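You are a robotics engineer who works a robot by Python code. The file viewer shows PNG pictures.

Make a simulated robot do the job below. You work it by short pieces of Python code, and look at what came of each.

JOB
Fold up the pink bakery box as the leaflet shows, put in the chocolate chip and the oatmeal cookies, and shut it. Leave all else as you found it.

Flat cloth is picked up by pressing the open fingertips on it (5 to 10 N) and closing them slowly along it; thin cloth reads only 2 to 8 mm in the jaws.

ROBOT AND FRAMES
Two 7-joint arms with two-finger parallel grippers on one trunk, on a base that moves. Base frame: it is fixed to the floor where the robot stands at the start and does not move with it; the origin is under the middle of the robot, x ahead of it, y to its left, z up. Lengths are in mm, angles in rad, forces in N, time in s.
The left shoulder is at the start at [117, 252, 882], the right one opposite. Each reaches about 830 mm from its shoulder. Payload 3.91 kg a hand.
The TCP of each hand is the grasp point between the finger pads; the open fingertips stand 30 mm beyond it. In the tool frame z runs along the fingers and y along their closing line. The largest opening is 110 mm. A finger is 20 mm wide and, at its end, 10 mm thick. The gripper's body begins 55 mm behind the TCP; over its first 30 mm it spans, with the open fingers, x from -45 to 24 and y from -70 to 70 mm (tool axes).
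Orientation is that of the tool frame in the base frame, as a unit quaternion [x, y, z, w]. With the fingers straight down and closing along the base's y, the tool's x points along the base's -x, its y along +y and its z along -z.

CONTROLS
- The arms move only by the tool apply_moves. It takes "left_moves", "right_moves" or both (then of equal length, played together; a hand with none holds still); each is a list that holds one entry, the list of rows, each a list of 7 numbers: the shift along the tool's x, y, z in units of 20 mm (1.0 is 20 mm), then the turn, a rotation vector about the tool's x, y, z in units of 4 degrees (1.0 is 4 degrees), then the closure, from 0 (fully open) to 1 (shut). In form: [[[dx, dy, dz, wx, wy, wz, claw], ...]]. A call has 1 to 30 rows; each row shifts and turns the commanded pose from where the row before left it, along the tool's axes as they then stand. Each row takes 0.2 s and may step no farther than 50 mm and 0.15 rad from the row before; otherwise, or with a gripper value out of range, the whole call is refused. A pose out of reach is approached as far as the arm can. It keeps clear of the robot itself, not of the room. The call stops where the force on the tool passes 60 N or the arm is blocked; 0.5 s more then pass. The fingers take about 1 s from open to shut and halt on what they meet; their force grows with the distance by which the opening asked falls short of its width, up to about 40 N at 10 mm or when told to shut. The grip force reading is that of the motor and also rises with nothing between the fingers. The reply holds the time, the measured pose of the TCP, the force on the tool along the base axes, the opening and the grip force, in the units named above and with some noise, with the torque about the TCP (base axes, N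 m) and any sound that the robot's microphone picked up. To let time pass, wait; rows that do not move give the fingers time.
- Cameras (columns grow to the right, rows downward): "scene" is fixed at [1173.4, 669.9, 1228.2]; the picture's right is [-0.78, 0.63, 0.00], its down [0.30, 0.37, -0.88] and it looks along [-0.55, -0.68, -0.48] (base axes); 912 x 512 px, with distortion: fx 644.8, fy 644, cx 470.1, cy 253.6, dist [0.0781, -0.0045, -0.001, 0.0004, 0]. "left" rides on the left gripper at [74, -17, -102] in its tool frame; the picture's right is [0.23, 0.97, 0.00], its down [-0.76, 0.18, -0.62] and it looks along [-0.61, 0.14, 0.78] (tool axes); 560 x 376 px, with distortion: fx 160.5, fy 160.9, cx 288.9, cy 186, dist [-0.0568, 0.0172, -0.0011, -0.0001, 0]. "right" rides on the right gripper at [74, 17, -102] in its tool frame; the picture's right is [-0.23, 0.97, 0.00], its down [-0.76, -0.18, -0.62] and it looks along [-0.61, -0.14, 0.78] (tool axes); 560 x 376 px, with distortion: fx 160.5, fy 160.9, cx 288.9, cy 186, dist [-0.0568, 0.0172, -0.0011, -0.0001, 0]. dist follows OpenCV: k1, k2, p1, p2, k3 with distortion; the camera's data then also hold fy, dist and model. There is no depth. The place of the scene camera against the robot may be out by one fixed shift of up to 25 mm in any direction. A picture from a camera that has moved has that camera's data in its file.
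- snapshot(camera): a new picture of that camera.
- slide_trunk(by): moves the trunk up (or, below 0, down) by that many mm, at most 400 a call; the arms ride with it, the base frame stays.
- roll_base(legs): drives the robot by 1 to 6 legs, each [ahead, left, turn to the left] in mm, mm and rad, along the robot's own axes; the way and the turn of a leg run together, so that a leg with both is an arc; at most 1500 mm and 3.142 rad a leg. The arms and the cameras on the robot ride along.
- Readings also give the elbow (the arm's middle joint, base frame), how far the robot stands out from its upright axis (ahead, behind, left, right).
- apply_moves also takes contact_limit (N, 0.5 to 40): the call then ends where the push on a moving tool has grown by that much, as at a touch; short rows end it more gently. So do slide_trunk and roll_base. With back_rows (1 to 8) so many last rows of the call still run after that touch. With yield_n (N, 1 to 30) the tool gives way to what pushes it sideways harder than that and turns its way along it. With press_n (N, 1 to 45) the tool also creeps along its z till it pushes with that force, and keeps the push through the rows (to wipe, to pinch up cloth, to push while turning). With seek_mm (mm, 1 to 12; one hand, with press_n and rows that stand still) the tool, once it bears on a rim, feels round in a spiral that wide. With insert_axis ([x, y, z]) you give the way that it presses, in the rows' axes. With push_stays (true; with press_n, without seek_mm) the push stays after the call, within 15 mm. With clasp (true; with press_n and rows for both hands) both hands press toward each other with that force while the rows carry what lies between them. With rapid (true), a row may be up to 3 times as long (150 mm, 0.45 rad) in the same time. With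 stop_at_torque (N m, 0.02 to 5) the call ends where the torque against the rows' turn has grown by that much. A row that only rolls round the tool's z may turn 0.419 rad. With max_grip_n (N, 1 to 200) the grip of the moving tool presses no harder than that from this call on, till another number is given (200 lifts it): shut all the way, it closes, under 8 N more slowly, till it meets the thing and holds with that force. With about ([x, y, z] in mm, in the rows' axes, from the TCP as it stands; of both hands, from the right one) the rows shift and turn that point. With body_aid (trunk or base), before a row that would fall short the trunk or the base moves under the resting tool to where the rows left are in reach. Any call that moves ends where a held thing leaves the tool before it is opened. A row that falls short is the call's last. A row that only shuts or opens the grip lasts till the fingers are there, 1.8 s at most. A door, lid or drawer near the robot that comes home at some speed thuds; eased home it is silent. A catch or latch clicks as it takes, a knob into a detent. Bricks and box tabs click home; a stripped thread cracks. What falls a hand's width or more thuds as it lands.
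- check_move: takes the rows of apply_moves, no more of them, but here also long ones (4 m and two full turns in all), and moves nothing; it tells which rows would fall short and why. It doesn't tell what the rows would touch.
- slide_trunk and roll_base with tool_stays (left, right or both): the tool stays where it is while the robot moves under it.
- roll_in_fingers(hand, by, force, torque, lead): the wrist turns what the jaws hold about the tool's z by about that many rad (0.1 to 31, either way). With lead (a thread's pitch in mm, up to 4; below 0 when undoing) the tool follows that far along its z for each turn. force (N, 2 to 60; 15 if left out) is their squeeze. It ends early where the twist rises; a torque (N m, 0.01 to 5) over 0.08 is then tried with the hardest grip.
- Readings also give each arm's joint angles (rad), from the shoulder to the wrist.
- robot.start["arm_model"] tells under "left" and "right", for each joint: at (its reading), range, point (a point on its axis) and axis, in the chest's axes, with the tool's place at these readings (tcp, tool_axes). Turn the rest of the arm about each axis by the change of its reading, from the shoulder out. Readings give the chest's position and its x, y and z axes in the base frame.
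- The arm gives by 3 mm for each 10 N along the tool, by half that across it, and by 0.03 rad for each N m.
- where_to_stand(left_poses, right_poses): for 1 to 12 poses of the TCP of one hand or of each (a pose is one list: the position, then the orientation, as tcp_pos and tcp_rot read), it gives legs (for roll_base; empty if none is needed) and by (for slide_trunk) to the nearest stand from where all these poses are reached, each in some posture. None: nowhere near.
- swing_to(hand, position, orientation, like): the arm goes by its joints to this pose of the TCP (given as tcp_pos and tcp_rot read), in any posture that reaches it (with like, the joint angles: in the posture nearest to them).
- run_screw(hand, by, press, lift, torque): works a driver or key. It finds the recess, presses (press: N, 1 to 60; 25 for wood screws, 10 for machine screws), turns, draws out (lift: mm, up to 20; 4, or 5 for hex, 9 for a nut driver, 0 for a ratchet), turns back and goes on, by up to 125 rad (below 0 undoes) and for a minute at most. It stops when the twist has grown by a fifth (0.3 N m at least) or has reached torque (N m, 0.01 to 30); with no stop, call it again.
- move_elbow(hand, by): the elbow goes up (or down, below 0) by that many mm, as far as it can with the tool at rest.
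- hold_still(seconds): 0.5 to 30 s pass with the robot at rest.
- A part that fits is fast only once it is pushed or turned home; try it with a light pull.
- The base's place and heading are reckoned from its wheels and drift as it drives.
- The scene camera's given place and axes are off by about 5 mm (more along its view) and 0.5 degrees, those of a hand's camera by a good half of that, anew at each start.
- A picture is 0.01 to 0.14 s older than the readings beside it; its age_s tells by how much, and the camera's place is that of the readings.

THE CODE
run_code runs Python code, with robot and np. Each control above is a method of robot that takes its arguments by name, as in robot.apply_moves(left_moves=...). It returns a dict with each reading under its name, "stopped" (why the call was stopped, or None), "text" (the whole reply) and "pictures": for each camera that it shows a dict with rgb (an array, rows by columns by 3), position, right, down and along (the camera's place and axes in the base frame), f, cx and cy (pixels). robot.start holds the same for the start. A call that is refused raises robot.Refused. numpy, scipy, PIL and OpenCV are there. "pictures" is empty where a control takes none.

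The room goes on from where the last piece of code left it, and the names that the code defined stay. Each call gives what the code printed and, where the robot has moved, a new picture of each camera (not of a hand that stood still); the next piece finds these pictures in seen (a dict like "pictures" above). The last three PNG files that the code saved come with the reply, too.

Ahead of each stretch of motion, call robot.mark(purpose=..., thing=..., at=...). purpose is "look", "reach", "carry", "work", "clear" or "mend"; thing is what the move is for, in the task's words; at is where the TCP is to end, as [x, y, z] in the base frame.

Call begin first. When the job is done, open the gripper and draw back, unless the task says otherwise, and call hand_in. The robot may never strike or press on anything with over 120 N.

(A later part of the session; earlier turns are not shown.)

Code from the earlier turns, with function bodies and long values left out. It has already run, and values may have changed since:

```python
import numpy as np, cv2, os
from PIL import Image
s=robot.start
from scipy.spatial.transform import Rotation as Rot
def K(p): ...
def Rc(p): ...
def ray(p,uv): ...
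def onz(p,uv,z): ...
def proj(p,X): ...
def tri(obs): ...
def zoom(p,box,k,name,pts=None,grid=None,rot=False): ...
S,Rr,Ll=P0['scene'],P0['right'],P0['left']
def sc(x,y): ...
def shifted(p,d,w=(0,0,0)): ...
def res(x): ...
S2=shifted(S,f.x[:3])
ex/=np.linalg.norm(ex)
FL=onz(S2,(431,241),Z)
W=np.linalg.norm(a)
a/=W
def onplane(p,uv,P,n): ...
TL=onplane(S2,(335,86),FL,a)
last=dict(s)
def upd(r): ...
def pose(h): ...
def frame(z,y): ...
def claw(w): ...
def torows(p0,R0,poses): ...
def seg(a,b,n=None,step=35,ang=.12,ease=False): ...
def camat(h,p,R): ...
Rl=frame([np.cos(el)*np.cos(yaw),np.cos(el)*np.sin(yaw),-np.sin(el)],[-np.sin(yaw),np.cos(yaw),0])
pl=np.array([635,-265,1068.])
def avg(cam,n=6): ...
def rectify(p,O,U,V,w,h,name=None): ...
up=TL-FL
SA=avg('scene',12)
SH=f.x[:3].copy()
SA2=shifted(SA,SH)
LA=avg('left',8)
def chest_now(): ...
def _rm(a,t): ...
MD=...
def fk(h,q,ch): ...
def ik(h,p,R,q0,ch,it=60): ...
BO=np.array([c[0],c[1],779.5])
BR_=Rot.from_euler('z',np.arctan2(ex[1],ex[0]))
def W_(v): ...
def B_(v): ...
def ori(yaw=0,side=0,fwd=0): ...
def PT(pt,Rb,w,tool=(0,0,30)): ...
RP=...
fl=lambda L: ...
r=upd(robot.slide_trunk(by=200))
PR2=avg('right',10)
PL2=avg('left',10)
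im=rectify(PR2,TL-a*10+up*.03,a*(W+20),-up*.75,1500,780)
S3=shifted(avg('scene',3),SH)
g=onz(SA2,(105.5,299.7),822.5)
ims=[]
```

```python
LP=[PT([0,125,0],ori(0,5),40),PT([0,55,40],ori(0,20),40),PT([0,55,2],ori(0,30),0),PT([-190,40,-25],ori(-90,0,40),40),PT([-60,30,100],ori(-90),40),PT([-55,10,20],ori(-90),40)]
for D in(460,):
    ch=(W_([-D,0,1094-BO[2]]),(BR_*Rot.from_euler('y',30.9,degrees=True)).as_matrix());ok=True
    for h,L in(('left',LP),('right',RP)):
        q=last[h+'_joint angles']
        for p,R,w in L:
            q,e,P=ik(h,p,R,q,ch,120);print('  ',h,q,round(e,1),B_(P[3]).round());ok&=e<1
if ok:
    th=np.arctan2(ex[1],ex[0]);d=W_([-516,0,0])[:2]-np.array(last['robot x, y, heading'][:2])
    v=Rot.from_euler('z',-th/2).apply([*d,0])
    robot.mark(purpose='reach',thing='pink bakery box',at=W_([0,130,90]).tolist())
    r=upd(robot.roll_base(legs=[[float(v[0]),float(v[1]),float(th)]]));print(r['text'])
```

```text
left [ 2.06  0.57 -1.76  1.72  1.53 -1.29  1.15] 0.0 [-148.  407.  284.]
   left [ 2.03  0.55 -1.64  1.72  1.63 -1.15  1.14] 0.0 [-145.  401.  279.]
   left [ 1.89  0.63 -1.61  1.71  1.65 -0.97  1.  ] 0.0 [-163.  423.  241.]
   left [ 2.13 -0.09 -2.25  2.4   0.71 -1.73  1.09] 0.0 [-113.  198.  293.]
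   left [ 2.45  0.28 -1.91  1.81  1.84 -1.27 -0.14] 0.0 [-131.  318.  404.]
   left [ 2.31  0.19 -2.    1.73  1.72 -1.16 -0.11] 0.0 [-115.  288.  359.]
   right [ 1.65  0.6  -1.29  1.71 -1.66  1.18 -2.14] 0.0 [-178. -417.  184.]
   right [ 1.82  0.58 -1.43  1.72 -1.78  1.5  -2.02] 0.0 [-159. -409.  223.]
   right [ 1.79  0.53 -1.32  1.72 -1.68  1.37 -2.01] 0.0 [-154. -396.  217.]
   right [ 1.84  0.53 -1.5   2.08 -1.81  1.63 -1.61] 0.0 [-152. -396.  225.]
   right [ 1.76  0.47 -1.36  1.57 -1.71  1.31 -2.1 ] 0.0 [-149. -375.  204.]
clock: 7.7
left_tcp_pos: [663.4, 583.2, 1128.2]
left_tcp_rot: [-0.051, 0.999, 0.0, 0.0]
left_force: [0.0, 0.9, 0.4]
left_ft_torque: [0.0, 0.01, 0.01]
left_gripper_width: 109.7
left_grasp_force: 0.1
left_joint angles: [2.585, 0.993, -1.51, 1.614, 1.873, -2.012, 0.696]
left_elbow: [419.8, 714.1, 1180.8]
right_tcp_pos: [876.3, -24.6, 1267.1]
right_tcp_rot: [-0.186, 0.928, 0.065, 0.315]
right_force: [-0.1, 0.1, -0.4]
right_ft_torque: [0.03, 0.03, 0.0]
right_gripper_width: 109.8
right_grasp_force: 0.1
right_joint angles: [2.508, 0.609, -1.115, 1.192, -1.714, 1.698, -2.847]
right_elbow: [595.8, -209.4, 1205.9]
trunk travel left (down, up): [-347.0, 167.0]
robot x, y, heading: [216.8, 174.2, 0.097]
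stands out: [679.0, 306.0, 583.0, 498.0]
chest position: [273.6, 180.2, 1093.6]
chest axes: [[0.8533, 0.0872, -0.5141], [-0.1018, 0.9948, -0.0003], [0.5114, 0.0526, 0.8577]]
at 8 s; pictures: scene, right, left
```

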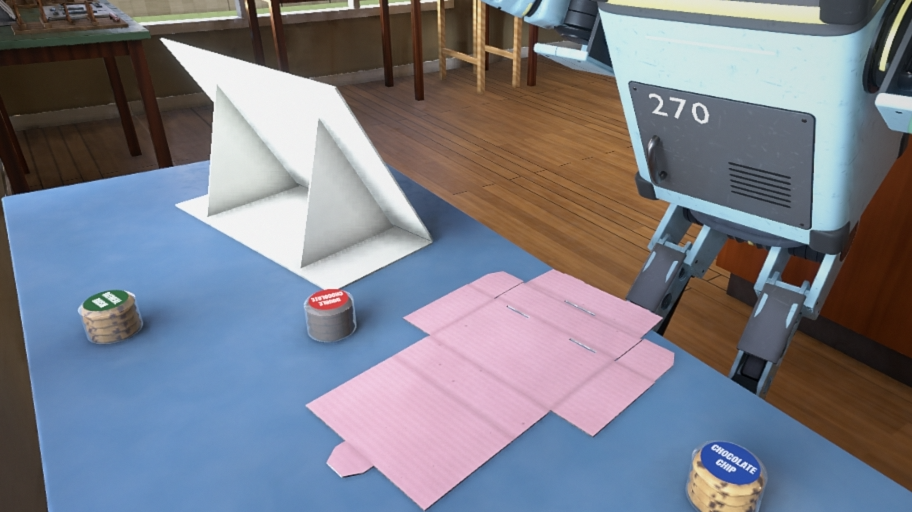

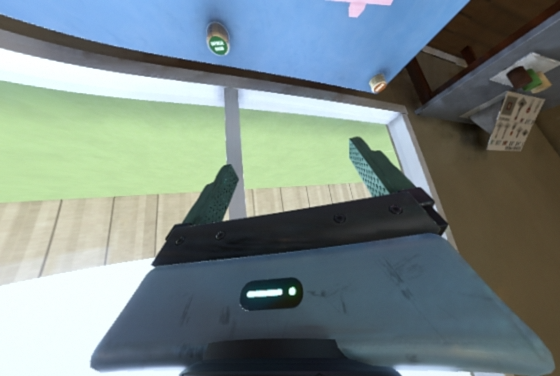

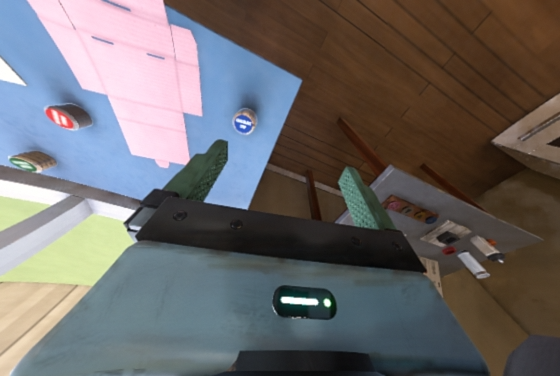

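```python
from scipy.spatial import cKDTree
PR3=avg('right',10);PL3=avg('left',10)
sn=robot.snapshot(camera='scene');print(sn.keys(),sn['text'])
ims=[]
for g_ in(onz(PR3,(217.5,45.5),822.5),onz(PR3,(379.5,87.5),822.5)):
    print(g_)
    for ang in(100,280):
        u=Rot.from_euler('z',ang,degrees=True).apply([1,0,0]);v=np.cross(u,[0,0,1])
        ims.append(rectify(PR3,g_-u*40-v*40,u*80,v*80,300,300))
Image.fromarray(np.hstack(ims)).save('a.png')
def top(p,name,X=(-190,280),Y=(-170,170),z=2,k=3,grid=20):
    im=rectify(p,W_([X[1],Y[1],z]),BR_.apply([0,Y[0]-Y[1],0]),BR_.apply([X[0]-X[1],0,0]),int((Y[1]-Y[0])*k),int((X[1]-X[0])*k))
    for y in range(int(np.ceil(Y[0]/grid))*grid,Y[1],grid):
        u=int((Y[1]-y)*k);cv2.line(im,(u,0),(u,10),(255,255,0),1);cv2.putText(im,str(y),(u-12,24),0,.4,(255,255,0),1)
    for x in range(int(np.ceil(X[0]/grid))*grid,X[1],grid):
        v=int((X[1]-x)*k);cv2.line(im,(0,v),(10,v),(255,255,0),1);cv2.putText(im,str(x),(12,v+4),0,.4,(255,255,0),1)
    Image.fromarray(im).save(name)
top(PL3,'b.png',X=(-200,280))
def boxpts(lo,hi,st=7):
    g=[np.linspace(l,h,max(2,int((h-l)/st)+1)) for l,h in zip(lo,hi)];G=np.stack(np.meshgrid(*g,indexing='ij'),-1).reshape(-1,3)
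    return G[np.any((G==np.array(lo))|(G==np.array(hi)),axis=1)]
sph=np.random.RandomState(0).randn(600,3);sph/=np.linalg.norm(sph,axis=1)[:,None]
BUMP={'left':[-1],'right':[-1,1]}
def bodypts(h):
    cy=-17 if h=='left' else 17
    L=[boxpts((-26,-78,-105),(26,78,-55)),boxpts((-45,-18,-100),(-24,18,-60)),boxpts((24,cy-22,-130),(98,cy+22,-88)),boxpts((-38,-38,-140),(38,38,-105)),sph*60+[0,0,-190]]
    for b in BUMP[h]: L.append(boxpts((-18,75,-100),(18,103,-65))*[1,b,1])
    return np.vstack(L)
def handpts(h,P):
    p,R,w=P;f=np.vstack([boxpts((-10,w/2,5),(10,w/2+10,30),5),boxpts((-10,w/2,-55),(10,w/2+15,5),5)])
    return p+R.apply(np.vstack([bodypts(h),f,f*[1,-1,1]]))
def handgap(PLf,PRt): return cKDTree(handpts('left',PLf)).query(handpts('right',PRt))[0].min()
uu,vv=np.meshgrid(np.linspace(0,1,60),np.linspace(0,1,45));LEAF=cKDTree(FL+uu.reshape(-1,1)*a*W+vv.reshape(-1,1)*up)
def leafgap(h,q,ch=None,w=40):
    x,Rx,P,A=fk(h,q,ch or chest_now());t=np.linspace(0,1,20)[:,None]
    return np.array([LEAF.query(P[1]+(P[3]-P[1])*t)[0].min()-65,LEAF.query(P[3]+(P[5]-P[3])*t)[0].min()-55,LEAF.query(handpts(h,(x,Rot.from_matrix(Rx),w)))[0].min()]).round()
def cur(h): return (*pose(h),last[h+'_gripper_width'])
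def sim(h,poses,q=None,ch=None,every=1):
    q=last[h+'_joint angles'] if q is None else q;ch=ch or chest_now()
    for i,(p,R,w) in enumerate(poses):
        q,e,P=ik(h,p,R,q,ch)
        if i%every==0 or i==len(poses)-1: print(' ',h,i,q,round(e,1),'elbow',P[3].round(),'leaf',leafgap(h,q,ch,w))
    return q
Lend=PT([0,72,37],ori(0,25),44,(0,22,30))
for yw,sd,Y in[(0,-15,-60),(0,-25,-60),(45,-10,-55),(90,-10,-50),(70,-10,-50)]:
    Hh=PT([0,Y,4],ori(yw,sd),0);print(yw,sd,handgap(Lend,Hh));sim('right',seg(cur('right'),Hh),every=100)
```

```text
dict_keys(['stopped', 'text', 'taken', 'pictures']) taken
[1079.64 -109.95  822.5 ]
[1158.02  478.69  822.5 ]
0 -15 11.448669304407373
  right 0 [ 2.49  0.65 -1.19  1.3  -1.65  1.66 -2.74] 0.0 elbow [ 590. -221. 1199.] leaf [219. 222. 183.]
  right 14 [ 1.83  0.49 -1.46  1.67 -1.71  1.33 -2.  ] 0.0 elbow [ 625. -169. 1002.] leaf [85. 22. 80.]
0 -25 23.024117682248384
  right 0 [ 2.49  0.65 -1.18  1.3  -1.65  1.66 -2.75] 0.0 elbow [ 591. -221. 1197.] leaf [218. 220. 183.]
  right 14 [ 1.76  0.57 -1.39  1.7  -1.66  1.2  -2.09] 0.0 elbow [ 610. -196.  986.] leaf [94.  6. 53.]
45 -10 26.509139290259558
  right 0 [ 2.49  0.65 -1.19  1.3  -1.65  1.66 -2.8 ] 0.0 elbow [ 591. -221. 1198.] leaf [218. 221. 183.]
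  right 14 [ 1.9   0.43 -1.53  1.63 -1.7   1.37 -2.74] 0.0 elbow [ 634. -149. 1018.] leaf [ 83.  31. 113.]
90 -10 38.55556643931071
  right 0 [ 2.49  0.66 -1.19  1.3  -1.64  1.65 -2.85] 0.0 elbow [ 590. -223. 1197.] leaf [219. 221. 181.]
  right 14 [ 2.06  0.41 -1.75  1.63 -1.57  1.21 -3.  ] 150.7 elbow [ 642. -142. 1061.] leaf [ 96.  40. 104.]
70 -10 29.723729667748334
  right 0 [ 2.49  0.65 -1.18  1.3  -1.64  1.65 -2.83] 0.0 elbow [ 591. -222. 1197.] leaf [218. 220. 182.]
  right 14 [ 2.05  0.41 -1.74  1.63 -1.57  1.22 -3.  ] 46.1 elbow [ 642. -142. 1060.] leaf [ 96.  40. 104.]
at 8 s; pictures: a.png, b.png
```

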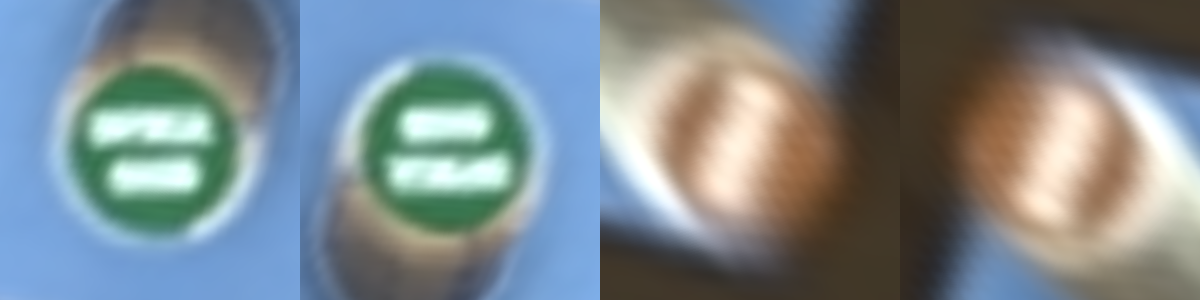

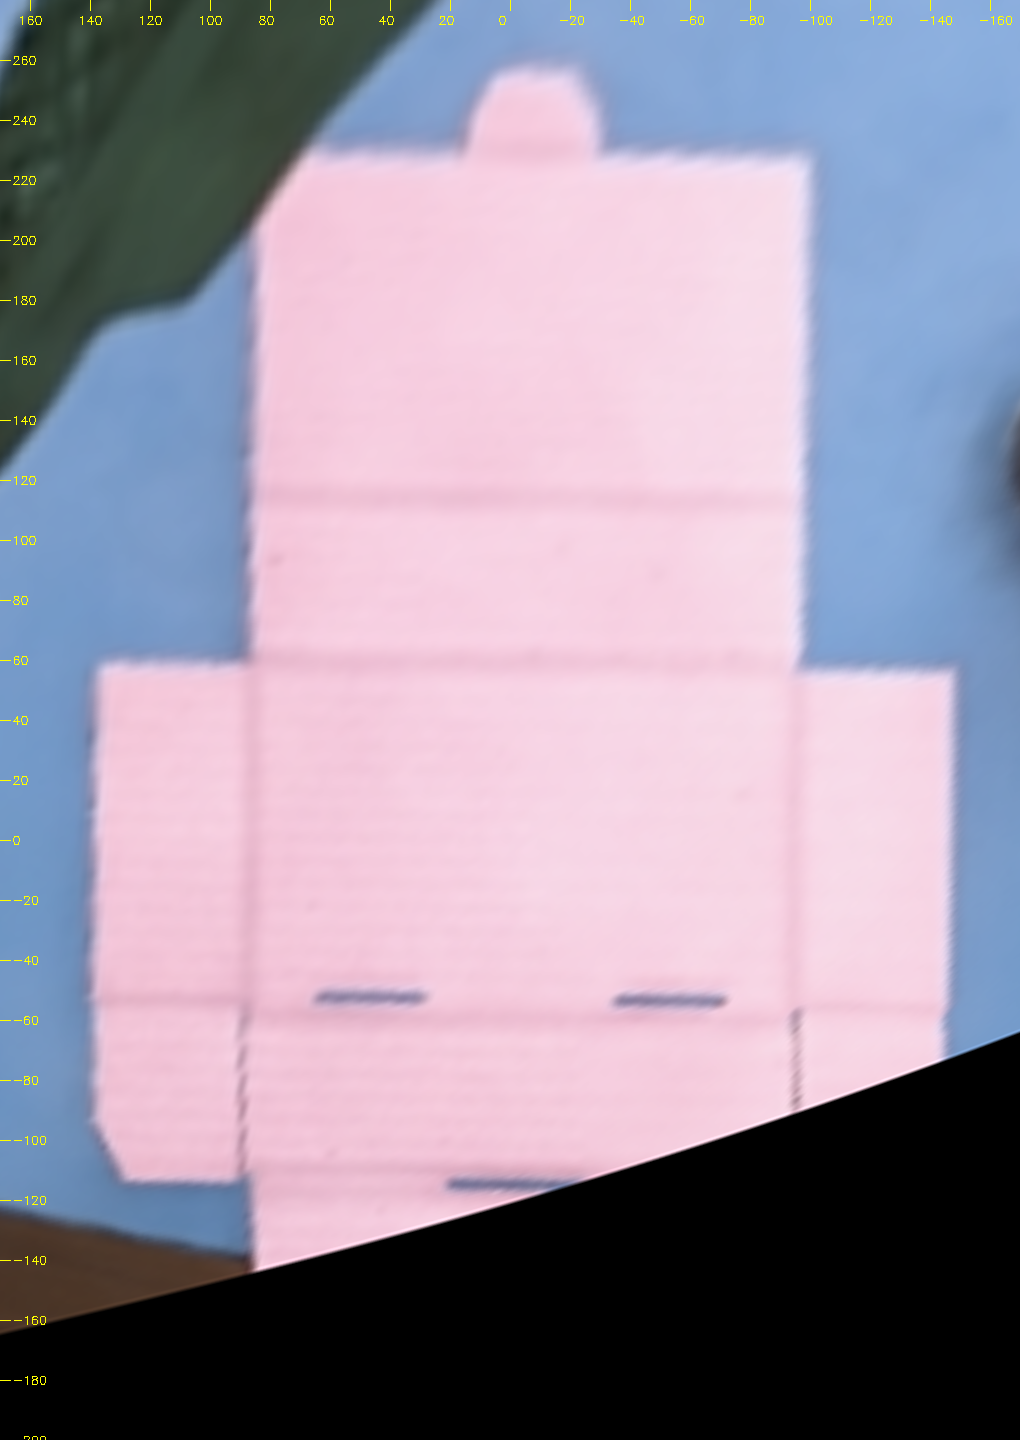

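```python
dB=BR_.apply([1.5,-4.5,0]);BO=BO+dB;BR_=BR_*Rot.from_euler('z',-0.6,degrees=True)
def ik(h,p,R,q0,ch,it=60,null=0.,bias=None):
    m=MD[h];q=np.array(q0,float);Rm=R.as_matrix();lo,hi=m['rng'].T
    for k in range(it):
        x,Rx,P,A=fk(h,q,ch);e=np.r_[(p-x)/300,Rot.from_matrix(Rm@Rx.T).as_rotvec()]
        J=np.r_[np.cross(A,x-P).T/300,A.T];J0=J.copy()
        for _ in range(3):
            Ji=J.T@np.linalg.inv(J@J.T+1e-3*np.eye(6));dq=Ji@e
            bad=((q<=lo+1e-4)&(dq<0))|((q>=hi-1e-4)&(dq>0))
            if not bad.any(): break
            J[:,bad]=0
        q=np.clip(q+dq*min(1,.3/max(1e-9,np.abs(dq).max())),lo,hi)
        if np.abs(dq).max()<1e-3: break
    x,Rx,P,A=fk(h,q,ch);return q,np.linalg.norm(p-x)+300*np.linalg.norm(Rot.from_matrix(Rm@Rx.T).as_rotvec()),P
def elbow_sim(h,q,by,ch=None):
    ch=ch or chest_now();q=np.array(q,float);x0,R0,P0_,_=fk(h,q,ch)
    for k in range(200):
        x,Rx,P,A=fk(h,q,ch)
        if (P[3,2]-P0_[3,2])/by>=1: break
        J=np.r_[np.cross(A,x-P).T/300,A.T];nv=np.linalg.svd(J)[2][-1]
        if (fk(h,q+nv*.01,ch)[2][3,2]-P[3,2])*by<0: nv=-nv
        q=ik(h,x0,Rot.from_matrix(R0),q+nv*.02,ch)[0]
    return q
ch0=(np.array(s['chest position']),np.array(s['chest axes']).T)
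sim('right',seg((np.array(s['right_tcp_pos']),Rot.from_quat(s['right_tcp_rot']),110),(pl,Rl,110)),s['right_joint angles'],ch0,every=100)
Lend=PT([0,72,37],ori(0,32),44,(0,22,30))
Rw=PT([0,-150,1],ori(0,-3),44,(0,-22,30))
for yw,sd,Y in[(0,-15,-60),(20,-12,-60),(30,-10,-60)]:
    Hh=PT([0,Y,4],ori(yw,sd),0);print(yw,sd,handgap(Lend,Hh));q=sim('right',seg(cur('right'),Hh),every=100)
    sim('right',[Rw],q)
    q2=elbow_sim('right',q,120);sim('right',[Hh,Rw],q2)
```

```text
right 0 [ 2.89  0.38 -1.26  1.59 -1.03  2.01 -1.77] 0.0 elbow [ 378. -349. 1065.] leaf [352. 351. 276.]
  right 8 [ 2.78  0.72 -1.21  1.38 -1.6   1.69 -2.73] 0.0 elbow [ 351. -450. 1013.] leaf [364. 305. 147.]
0 -15 27.03461816301148
  right 0 [ 2.45  0.64 -1.12  1.3  -1.7   1.7  -2.75] 0.0 elbow [ 596. -217. 1191.] leaf [210. 214. 183.]
  right 14 [ 1.77  0.5  -1.38  1.67 -1.75  1.39 -2.  ] 0.0 elbow [ 620. -171.  987.] leaf [83. 19. 76.]
  right 0 [ 1.83  0.56 -1.44  1.7  -1.78  1.53 -2.01] 0.0 elbow [ 617. -191. 1006.] leaf [96. 15. 30.]
  right 0 [ 2.24  0.44 -2.    1.67 -1.37  0.94 -2.01] 0.0 elbow [ 638. -155. 1110.] leaf [125.  36.  76.]
  right 1 [ 2.31  0.48 -2.09  1.7  -1.41  1.08 -2.  ] 0.0 elbow [ 632. -167. 1130.] leaf [141.  31.  30.]
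20 -12 20.868179560763185
  right 0 [ 2.45  0.64 -1.12  1.3  -1.7   1.7  -2.77] 0.0 elbow [ 595. -217. 1191.] leaf [210. 214. 184.]
  right 14 [ 1.8   0.47 -1.41  1.66 -1.76  1.42 -2.33] 0.0 elbow [ 624. -162.  994.] leaf [81. 24. 94.]
  right 0 [ 1.83  0.56 -1.44  1.7  -1.79  1.54 -2.01] 0.0 elbow [ 617. -191. 1004.] leaf [96. 15. 30.]
  right 0 [ 2.25  0.41 -2.02  1.66 -1.38  0.98 -2.33] 0.0 elbow [ 640. -144. 1115.] leaf [124.  43.  94.]
  right 1 [ 2.33  0.47 -2.12  1.7  -1.4   1.06 -2.  ] 0.0 elbow [ 632. -165. 1134.] leaf [143.  31.  30.]
30 -10 24.391666143587816
  right 0 [ 2.45  0.64 -1.12  1.3  -1.69  1.7  -2.78] 0.0 elbow [ 595. -217. 1191.] leaf [210. 214. 183.]
  right 14 [ 1.82  0.45 -1.43  1.65 -1.76  1.44 -2.49] 0.0 elbow [ 627. -156.  998.] leaf [ 79.  26. 103.]
  right 0 [ 1.82  0.56 -1.43  1.7  -1.79  1.54 -2.01] 0.0 elbow [ 617. -191. 1003.] leaf [96. 15. 30.]
  right 0 [ 2.26  0.39 -2.03  1.65 -1.38  1.   -2.49] 0.0 elbow [ 642. -136. 1119.] leaf [124.  47. 103.]
  right 1 [ 2.34  0.46 -2.13  1.7  -1.38  1.05 -2.  ] 0.0 elbow [ 632. -163. 1138.] leaf [145.  32.  30.]
at 8 s; pictures: none, as the robot has not moved
```

```python
im=cv2.resize(S['rgb'],None,fx=3,fy=3,interpolation=cv2.INTER_CUBIC)
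for h in('left','right'):
    x,Rx,P,A=fk(h,s[h+'_joint angles'],ch0)
    for X in[P[3],P[4],(P[4]+P[5])/2,P[5]]:
        u=proj(S2,X)[0];rr=55*644/((X-S2['position'])@S2['along'])
        cv2.circle(im,(int(u[0]*3+1),int(u[1]*3+1)),int(rr*3),(255,0,0),1)
Image.fromarray(im[:800,1150:]).save('a.png')
im=cv2.resize(SA['rgb'],None,fx=4,fy=4,interpolation=cv2.INTER_CUBIC)
x,Rx,P,A=fk('right',[2.777,0.719,-1.201,1.377,-1.595,1.698,-2.737],ch0)
for X in[P[3],P[4],(P[4]+P[5])/2,P[5]]:
    u=proj(S2,X)[0];rr=55*644/((X-S2['position'])@S2['along']);cv2.circle(im,(int(u[0]*4+1),int(u[1]*4+1)),int(rr*4),(255,0,0),1)
Image.fromarray(im[:600,1100:2500]).save('b.png')
```

```text
at 8 s; pictures: a.png, b.png
```

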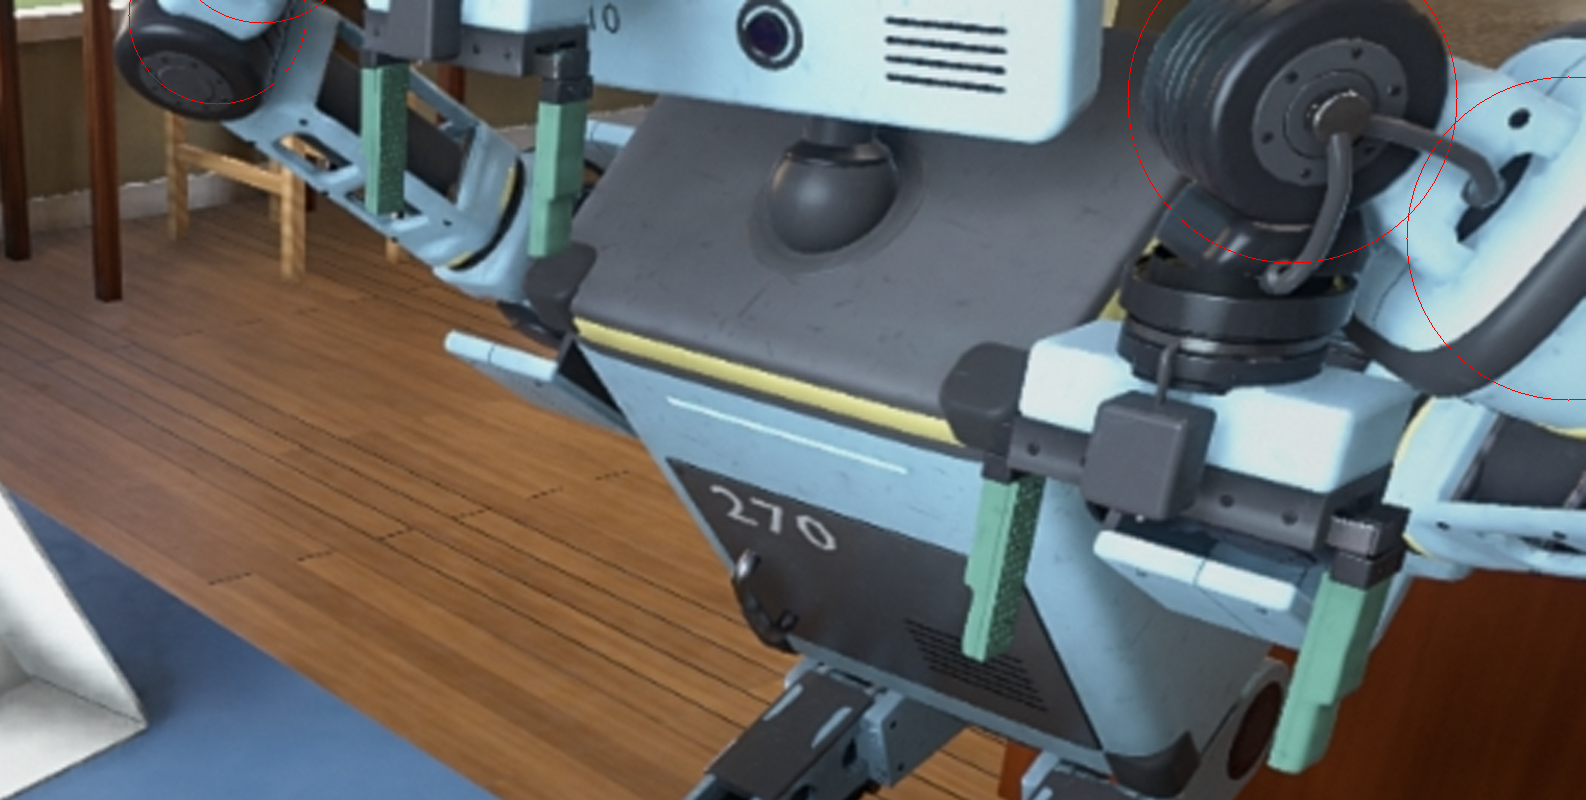

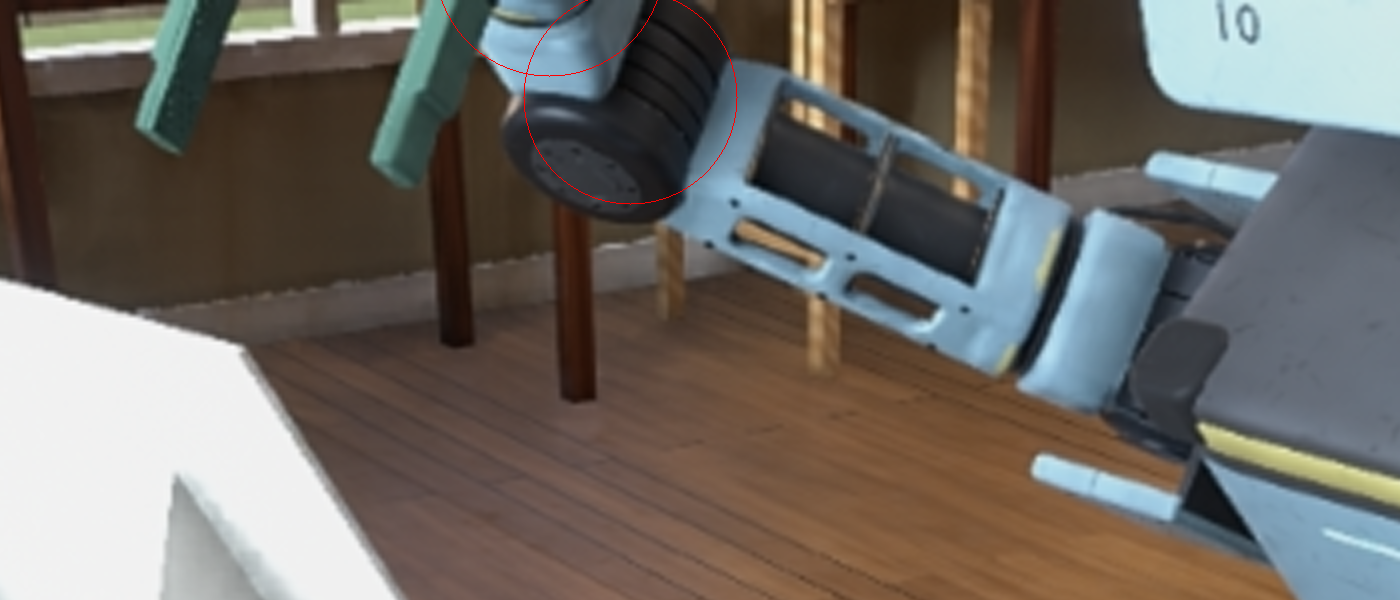

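```python
BUMP={'left':[],'right':[]}
LEAF=cKDTree(FL+dB+uu.reshape(-1,1)*a*W+vv.reshape(-1,1)*up)
def leafgap(h,q,ch=None,w=40):
    x,Rx,P,A=fk(h,q,ch or chest_now());t=np.linspace(0,1,20)[:,None]
    return np.array([LEAF.query(P[1]+(P[3]-P[1])*t)[0].min()-72,LEAF.query(P[4]+(P[5]-P[4])*(t-.2))[0].min()-66,LEAF.query(handpts(h,(x,Rot.from_matrix(Rx),w)))[0].min()]).round()
Lend=PT([0,70,37],ori(0,25),44,(0,22,30))
Hh=PT([-15,-55,4],ori(0,-10),0);print(handgap(Lend,Hh))
Hpre=PT([-15,-55,25],ori(0,-10),0)
Rw=PT([-15,-149,1],ori(0,-3),44,(0,-22,30));Rw2=PT([-15,-127,38],ori(0,-10),44,(0,-22,30));Rw3=PT([-15,-70,37],ori(0,-15),44,(0,-22,30))
for by in(0,40,70,100):
    q=elbow_sim('right',last['right_joint angles'],by) if by else None
    print(by);q=sim('right',seg(cur('right'),Hpre),q,every=7);sim('right',[Hh,Rw,Rw2,Rw3],q)
Lpre=PT([-15,150,25],ori(0,3),44,(0,22,30))
sim('left',seg(cur('left'),Lpre),every=5);
```

```text
17.887791046873403
0
  right 0 [ 2.46  0.63 -1.12  1.3  -1.7   1.7  -2.75] 0.0 elbow [ 595. -216. 1193.] leaf [205. 197. 184.]
  right 7 [ 2.15  0.64 -1.22  1.73 -1.67  1.65 -2.2 ] 0.0 elbow [ 615. -216. 1105.] leaf [144.  98.  40.]
  right 14 [ 1.83  0.46 -1.4   1.72 -1.75  1.49 -1.9 ] 0.0 elbow [ 628. -158. 1003.] leaf [ 76.  16. 112.]
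  right 0 [ 1.8   0.46 -1.42  1.7  -1.78  1.45 -1.92] 0.0 elbow [ 626. -158.  993.] leaf [ 73.  10. 113.]
  right 1 [ 1.83  0.58 -1.45  1.77 -1.79  1.53 -1.97] 0.0 elbow [ 615. -197. 1005.] leaf [93.  5. 56.]
  right 2 [ 1.85  0.59 -1.37  1.79 -1.7   1.51 -1.96] 0.0 elbow [ 615. -201. 1014.] leaf [98. 16. 62.]
  right 3 [ 1.83  0.49 -1.36  1.74 -1.71  1.44 -1.92] 0.0 elbow [ 626. -168. 1005.] leaf [ 80.  18. 106.]
40
  right 0 [ 2.7   0.68 -1.54  1.3  -1.44  1.49 -2.75] 0.0 elbow [ 564. -230. 1238.] leaf [257. 245. 184.]
  right 7 [ 2.48  0.68 -1.67  1.73 -1.45  1.37 -2.21] 0.0 elbow [ 595. -226. 1180.] leaf [200. 120.  40.]
  right 14 [ 2.15  0.45 -1.81  1.72 -1.51  1.18 -1.89] 0.0 elbow [ 639. -154. 1090.] leaf [108.  33. 112.]
  right 0 [ 2.12  0.44 -1.83  1.7  -1.54  1.15 -1.89] 0.0 elbow [ 640. -152. 1079.] leaf [102.  25. 113.]
  right 1 [ 2.17  0.55 -1.89  1.77 -1.56  1.23 -1.93] 0.0 elbow [ 628. -188. 1091.] leaf [122.  16.  56.]
  right 2 [ 2.19  0.59 -1.81  1.79 -1.48  1.2  -1.96] 0.0 elbow [ 624. -199. 1101.] leaf [132.  27.  62.]
  right 3 [ 2.16  0.49 -1.78  1.74 -1.47  1.13 -1.91] 0.0 elbow [ 635. -168. 1092.] leaf [114.  34. 106.]
70
  right 0 [ 2.88  0.66 -1.85  1.3  -1.24  1.35 -2.78] 0.0 elbow [ 541. -229. 1271.] leaf [295. 269. 184.]
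  right 7 [ 2.7   0.63 -1.98  1.73 -1.28  1.18 -2.25] 0.0 elbow [ 576. -217. 1232.] leaf [243. 129.  40.]
  right 14 [ 2.36  0.37 -2.09  1.72 -1.32  0.96 -1.93] 0.0 elbow [ 638. -133. 1148.] leaf [135.  50. 112.]
  right 0 [ 2.33  0.36 -2.11  1.7  -1.35  0.93 -1.92] 0.0 elbow [ 641. -129. 1137.] leaf [126.  42. 113.]
  right 1 [ 2.38  0.46 -2.19  1.77 -1.38  1.   -1.96] 0.0 elbow [ 630. -162. 1149.] leaf [146.  28.  56.]
  right 2 [ 2.41  0.51 -2.11  1.79 -1.3   0.99 -2.  ] 0.0 elbow [ 623. -178. 1159.] leaf [159.  37.  62.]
  right 3 [ 2.37  0.42 -2.06  1.74 -1.28  0.92 -1.96] 0.0 elbow [ 634. -149. 1150.] leaf [142.  48. 106.]
100
  right 0 [ 2.96  0.64 -2.    1.3  -1.14  1.27 -2.81] 0.0 elbow [ 530. -224. 1288.] leaf [315. 277. 184.]
  right 7 [ 2.81  0.58 -2.13  1.73 -1.17  1.08 -2.29] 0.0 elbow [ 565. -206. 1259.] leaf [266. 134.  40.]
  right 14 [ 2.46  0.31 -2.22  1.72 -1.19  0.85 -1.97] 0.0 elbow [ 634. -116. 1176.] leaf [152.  60. 112.]
  right 0 [ 2.42  0.3  -2.24  1.7  -1.22  0.82 -1.96] 0.0 elbow [ 638. -112. 1165.] leaf [141.  53. 113.]
  right 1 [ 2.48  0.38 -2.33  1.77 -1.26  0.88 -2.  ] 0.0 elbow [ 628. -142. 1178.] leaf [160.  35.  56.]
  right 2 [ 2.51  0.45 -2.25  1.79 -1.19  0.88 -2.05] 0.0 elbow [ 620. -162. 1188.] leaf [175.  43.  62.]
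  right 3 [ 2.47  0.37 -2.19  1.74 -1.16  0.82 -2.01] 0.0 elbow [ 630. -134. 1178.] leaf [158.  57. 106.]
  left 0 [ 2.54  0.99 -1.52  1.68  1.87 -1.94  0.76] 0.0 elbow [ 425.  712. 1171.] leaf [613. 615. 541.]
  left 5 [ 2.32  0.86 -1.61  1.86  1.75 -1.62  1.01] 0.0 elbow [ 476.  687. 1132.] leaf [613. 492. 424.]
  left 10 [ 2.09  0.58 -1.72  1.77  1.54 -1.37  1.18] 0.0 elbow [ 541.  620. 1074.] leaf [603. 380. 323.]
at 8 s; pictures: none, as the robot has not moved
```

```python
def bez(A,B,ctrl,n=None,step=35,ang=.12,wt=(0,1),rt=(0,1)):
    from math import comb
    C=[np.array(A[0],float)]+[np.array(c_,float) for c_ in ctrl]+[np.array(B[0],float)];m=len(C)-1
    ts=np.linspace(0,1,400);X=sum(comb(m,i)*(ts**i*(1-ts)**(m-i))[:,None]*C[i] for i in range(m+1))
    L=np.r_[0,np.cumsum(np.linalg.norm(np.diff(X,axis=0),axis=1))];rv=(A[1].inv()*B[1]).as_rotvec()
    if n is None: n=int(np.ceil(max(L[-1]/step,np.linalg.norm(rv)/ang/(rt[1]-rt[0]))))
    out=[]
    for i in range(1,n+1):
        t=i/n;e=t-.35*np.sin(2*np.pi*t)/(2*np.pi)
        p=np.array([np.interp(e*L[-1],L,X[:,k]) for k in range(3)])
        out.append((p,A[1]*Rot.from_rotvec(rv*np.clip((t-rt[0])/(rt[1]-rt[0]),0,1)),A[2]+(B[2]-A[2])*np.clip((t-wt[0])/(wt[1]-wt[0]),0,1)))
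    return out
WC={'left':110,'right':110}
def cur(h): return (*pose(h),WC[h])
def mk(left=None,right=None):
    kw={};n=max(len(x) for x in(left,right) if x)
    for h,L in(('left',left),('right',right)):
        if L: kw[h+'_moves']=[torows(*pose(h),list(L)+[L[-1]]*(n-len(L)))]
    return kw
def tip(h,tool=(0,0,30)):
    p,R=pose(h);return B_(p+R.apply(tool))
SKIP=('joint angles','elbow','trunk travel','stands out','chest','tcp_rot','robot x','ft_torque','tcp_pos')
def show(r):
    print(' | '.join(l for l in r['text'].split('\n') if not any(k in l.split(':')[0] for k in SKIP)));print('   tips L',tip('left'),'R',tip('right'))
def go(left=None,right=None,**k):
    r=upd(robot.apply_moves(**mk(left,right),**k))
    for h,L in(('left',left),('right',right)):
        if L: WC[h]=L[-1][2]
    show(r)
    for h,L in(('left',left),('right',right)):
        if L: print('   err',h,BR_.inv().apply(pose(h)[0]-L[-1][0]),np.degrees(BR_.inv().apply((pose(h)[1]*L[-1][1].inv()).as_rotvec())))
    return r
def chk(left=None,right=None):
    t=robot.check_move(**mk(left,right))['text'];print(t);return t.startswith('every row')
Hpre=PT([-15,-45,20],ori(0,-20),0)
Lpre=PT([-15,150,15],ori(0,3),44,(0,22,30))
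robot.mark(purpose='reach',thing='pink bakery box',at=Hpre[0].tolist())
r=upd(robot.move_elbow(hand='right',by=60));print(last['right_joint angles'],last['right_elbow'])
pr=bez(cur('right'),Hpre,[Hpre[0]+[0,0,300]],n=17);plf=bez(cur('left'),Lpre,[Lpre[0]+[0,20,150]],n=17)
q=sim('right',pr,every=4);print(min(handgap(a_,b_) for a_,b_ in zip(plf,pr)))
if chk(plf,pr) and leafgap('right',q).min()>15: r=go(plf,pr);print(last['right_joint angles'],leafgap('right',last['right_joint angles']))
```

```text
[2.805, 0.654, -1.676, 1.194, -1.344, 1.435, -2.855] [554.6, -224.4, 1264.0]
  right 0 [ 2.8   0.66 -1.68  1.25 -1.33  1.45 -2.79] 0.0 elbow [ 552. -224. 1262.] leaf [280. 269. 200.]
  right 4 [ 2.76  0.65 -1.7   1.5  -1.26  1.42 -2.46] 0.0 elbow [ 560. -221. 1254.] leaf [269. 244. 124.]
  right 8 [ 2.63  0.6  -1.77  1.8  -1.3   1.23 -2.09] 0.0 elbow [ 587. -205. 1224.] leaf [228. 166. 101.]
  right 12 [ 2.41  0.53 -1.88  1.87 -1.43  1.02 -1.91] 0.0 elbow [ 620. -182. 1164.] leaf [164.  80. 101.]
  right 16 [ 2.2   0.5  -1.93  1.75 -1.4   0.92 -1.97] 0.0 elbow [ 634. -170. 1103.] leaf [121.  25.  89.]
56.482786270135406
every row is in reach
clock: 13.1 | left_force: [-1.2, 0.6, 0.5] | left_gripper_width: 43.7 | left_grasp_force: 0.0 | right_force: [0.6, 0.4, 0.1] | right_gripper_width: 0.0 | right_grasp_force: 28.7 | left joints allow a turn about the tool's z of: [4.189, -1.745] | right joints allow a turn about the tool's z of: [4.887, -1.047]
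   tips L [-14.88 128.6   15.24] R [-15.97 -45.43  19.98]
   err left [ 0.07  0.62 -0.91] [-0.1  -0.09 -0.11]
   err right [-0.86 -0.35  0.01] [-0.16  0.22  0.01]
[2.054, 0.532, -1.728, 1.752, -1.524, 1.072, -1.946] [105.  18.  89.]
at 13 s; pictures: scene, right, left
```

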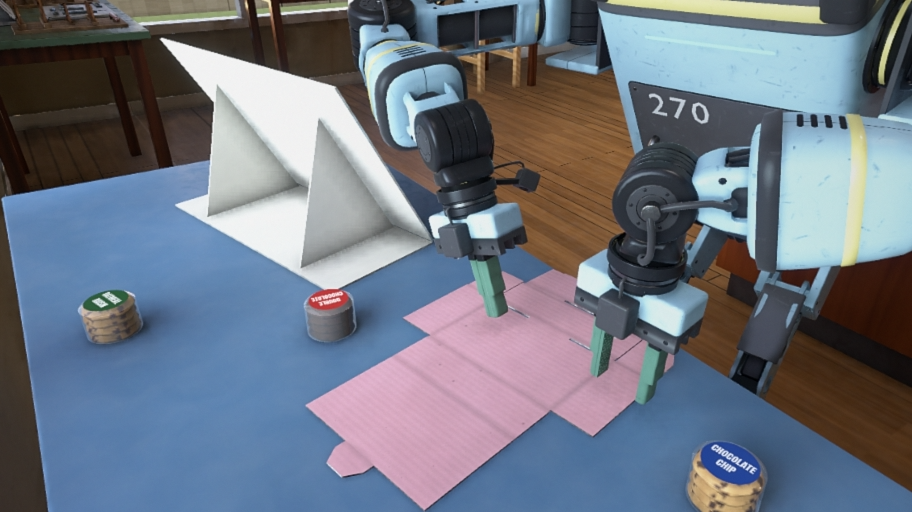

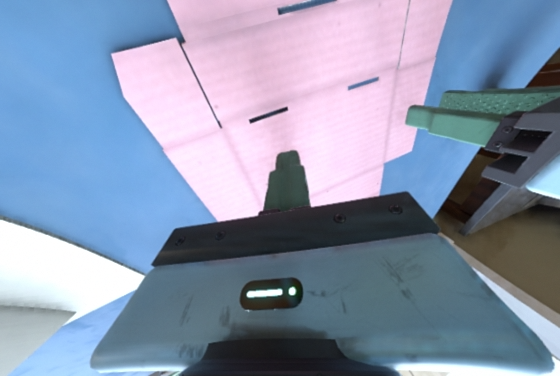

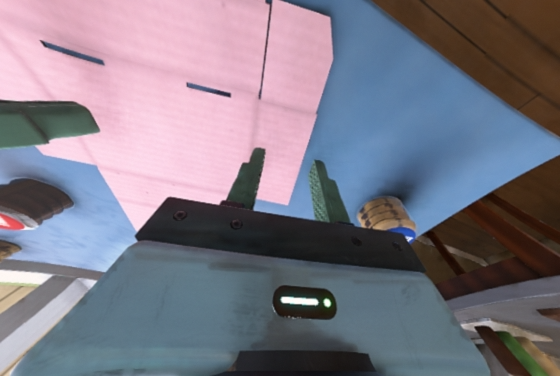

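```python
A1={c_:avg(c_,8) for c_ in('scene','left','right')};A1p={h:cur(h) for h in('left','right')}
zoom(A1['left'],(20,0,360,240),5,'a.png',grid=20)
zoom(A1['right'],(100,0,460,230),5,'b.png',grid=20)
zoom(A1['scene'],(440,260,690,420),7,'c.png',grid=10)
```

```text
at 13 s; pictures: a.png, b.png, c.png
```

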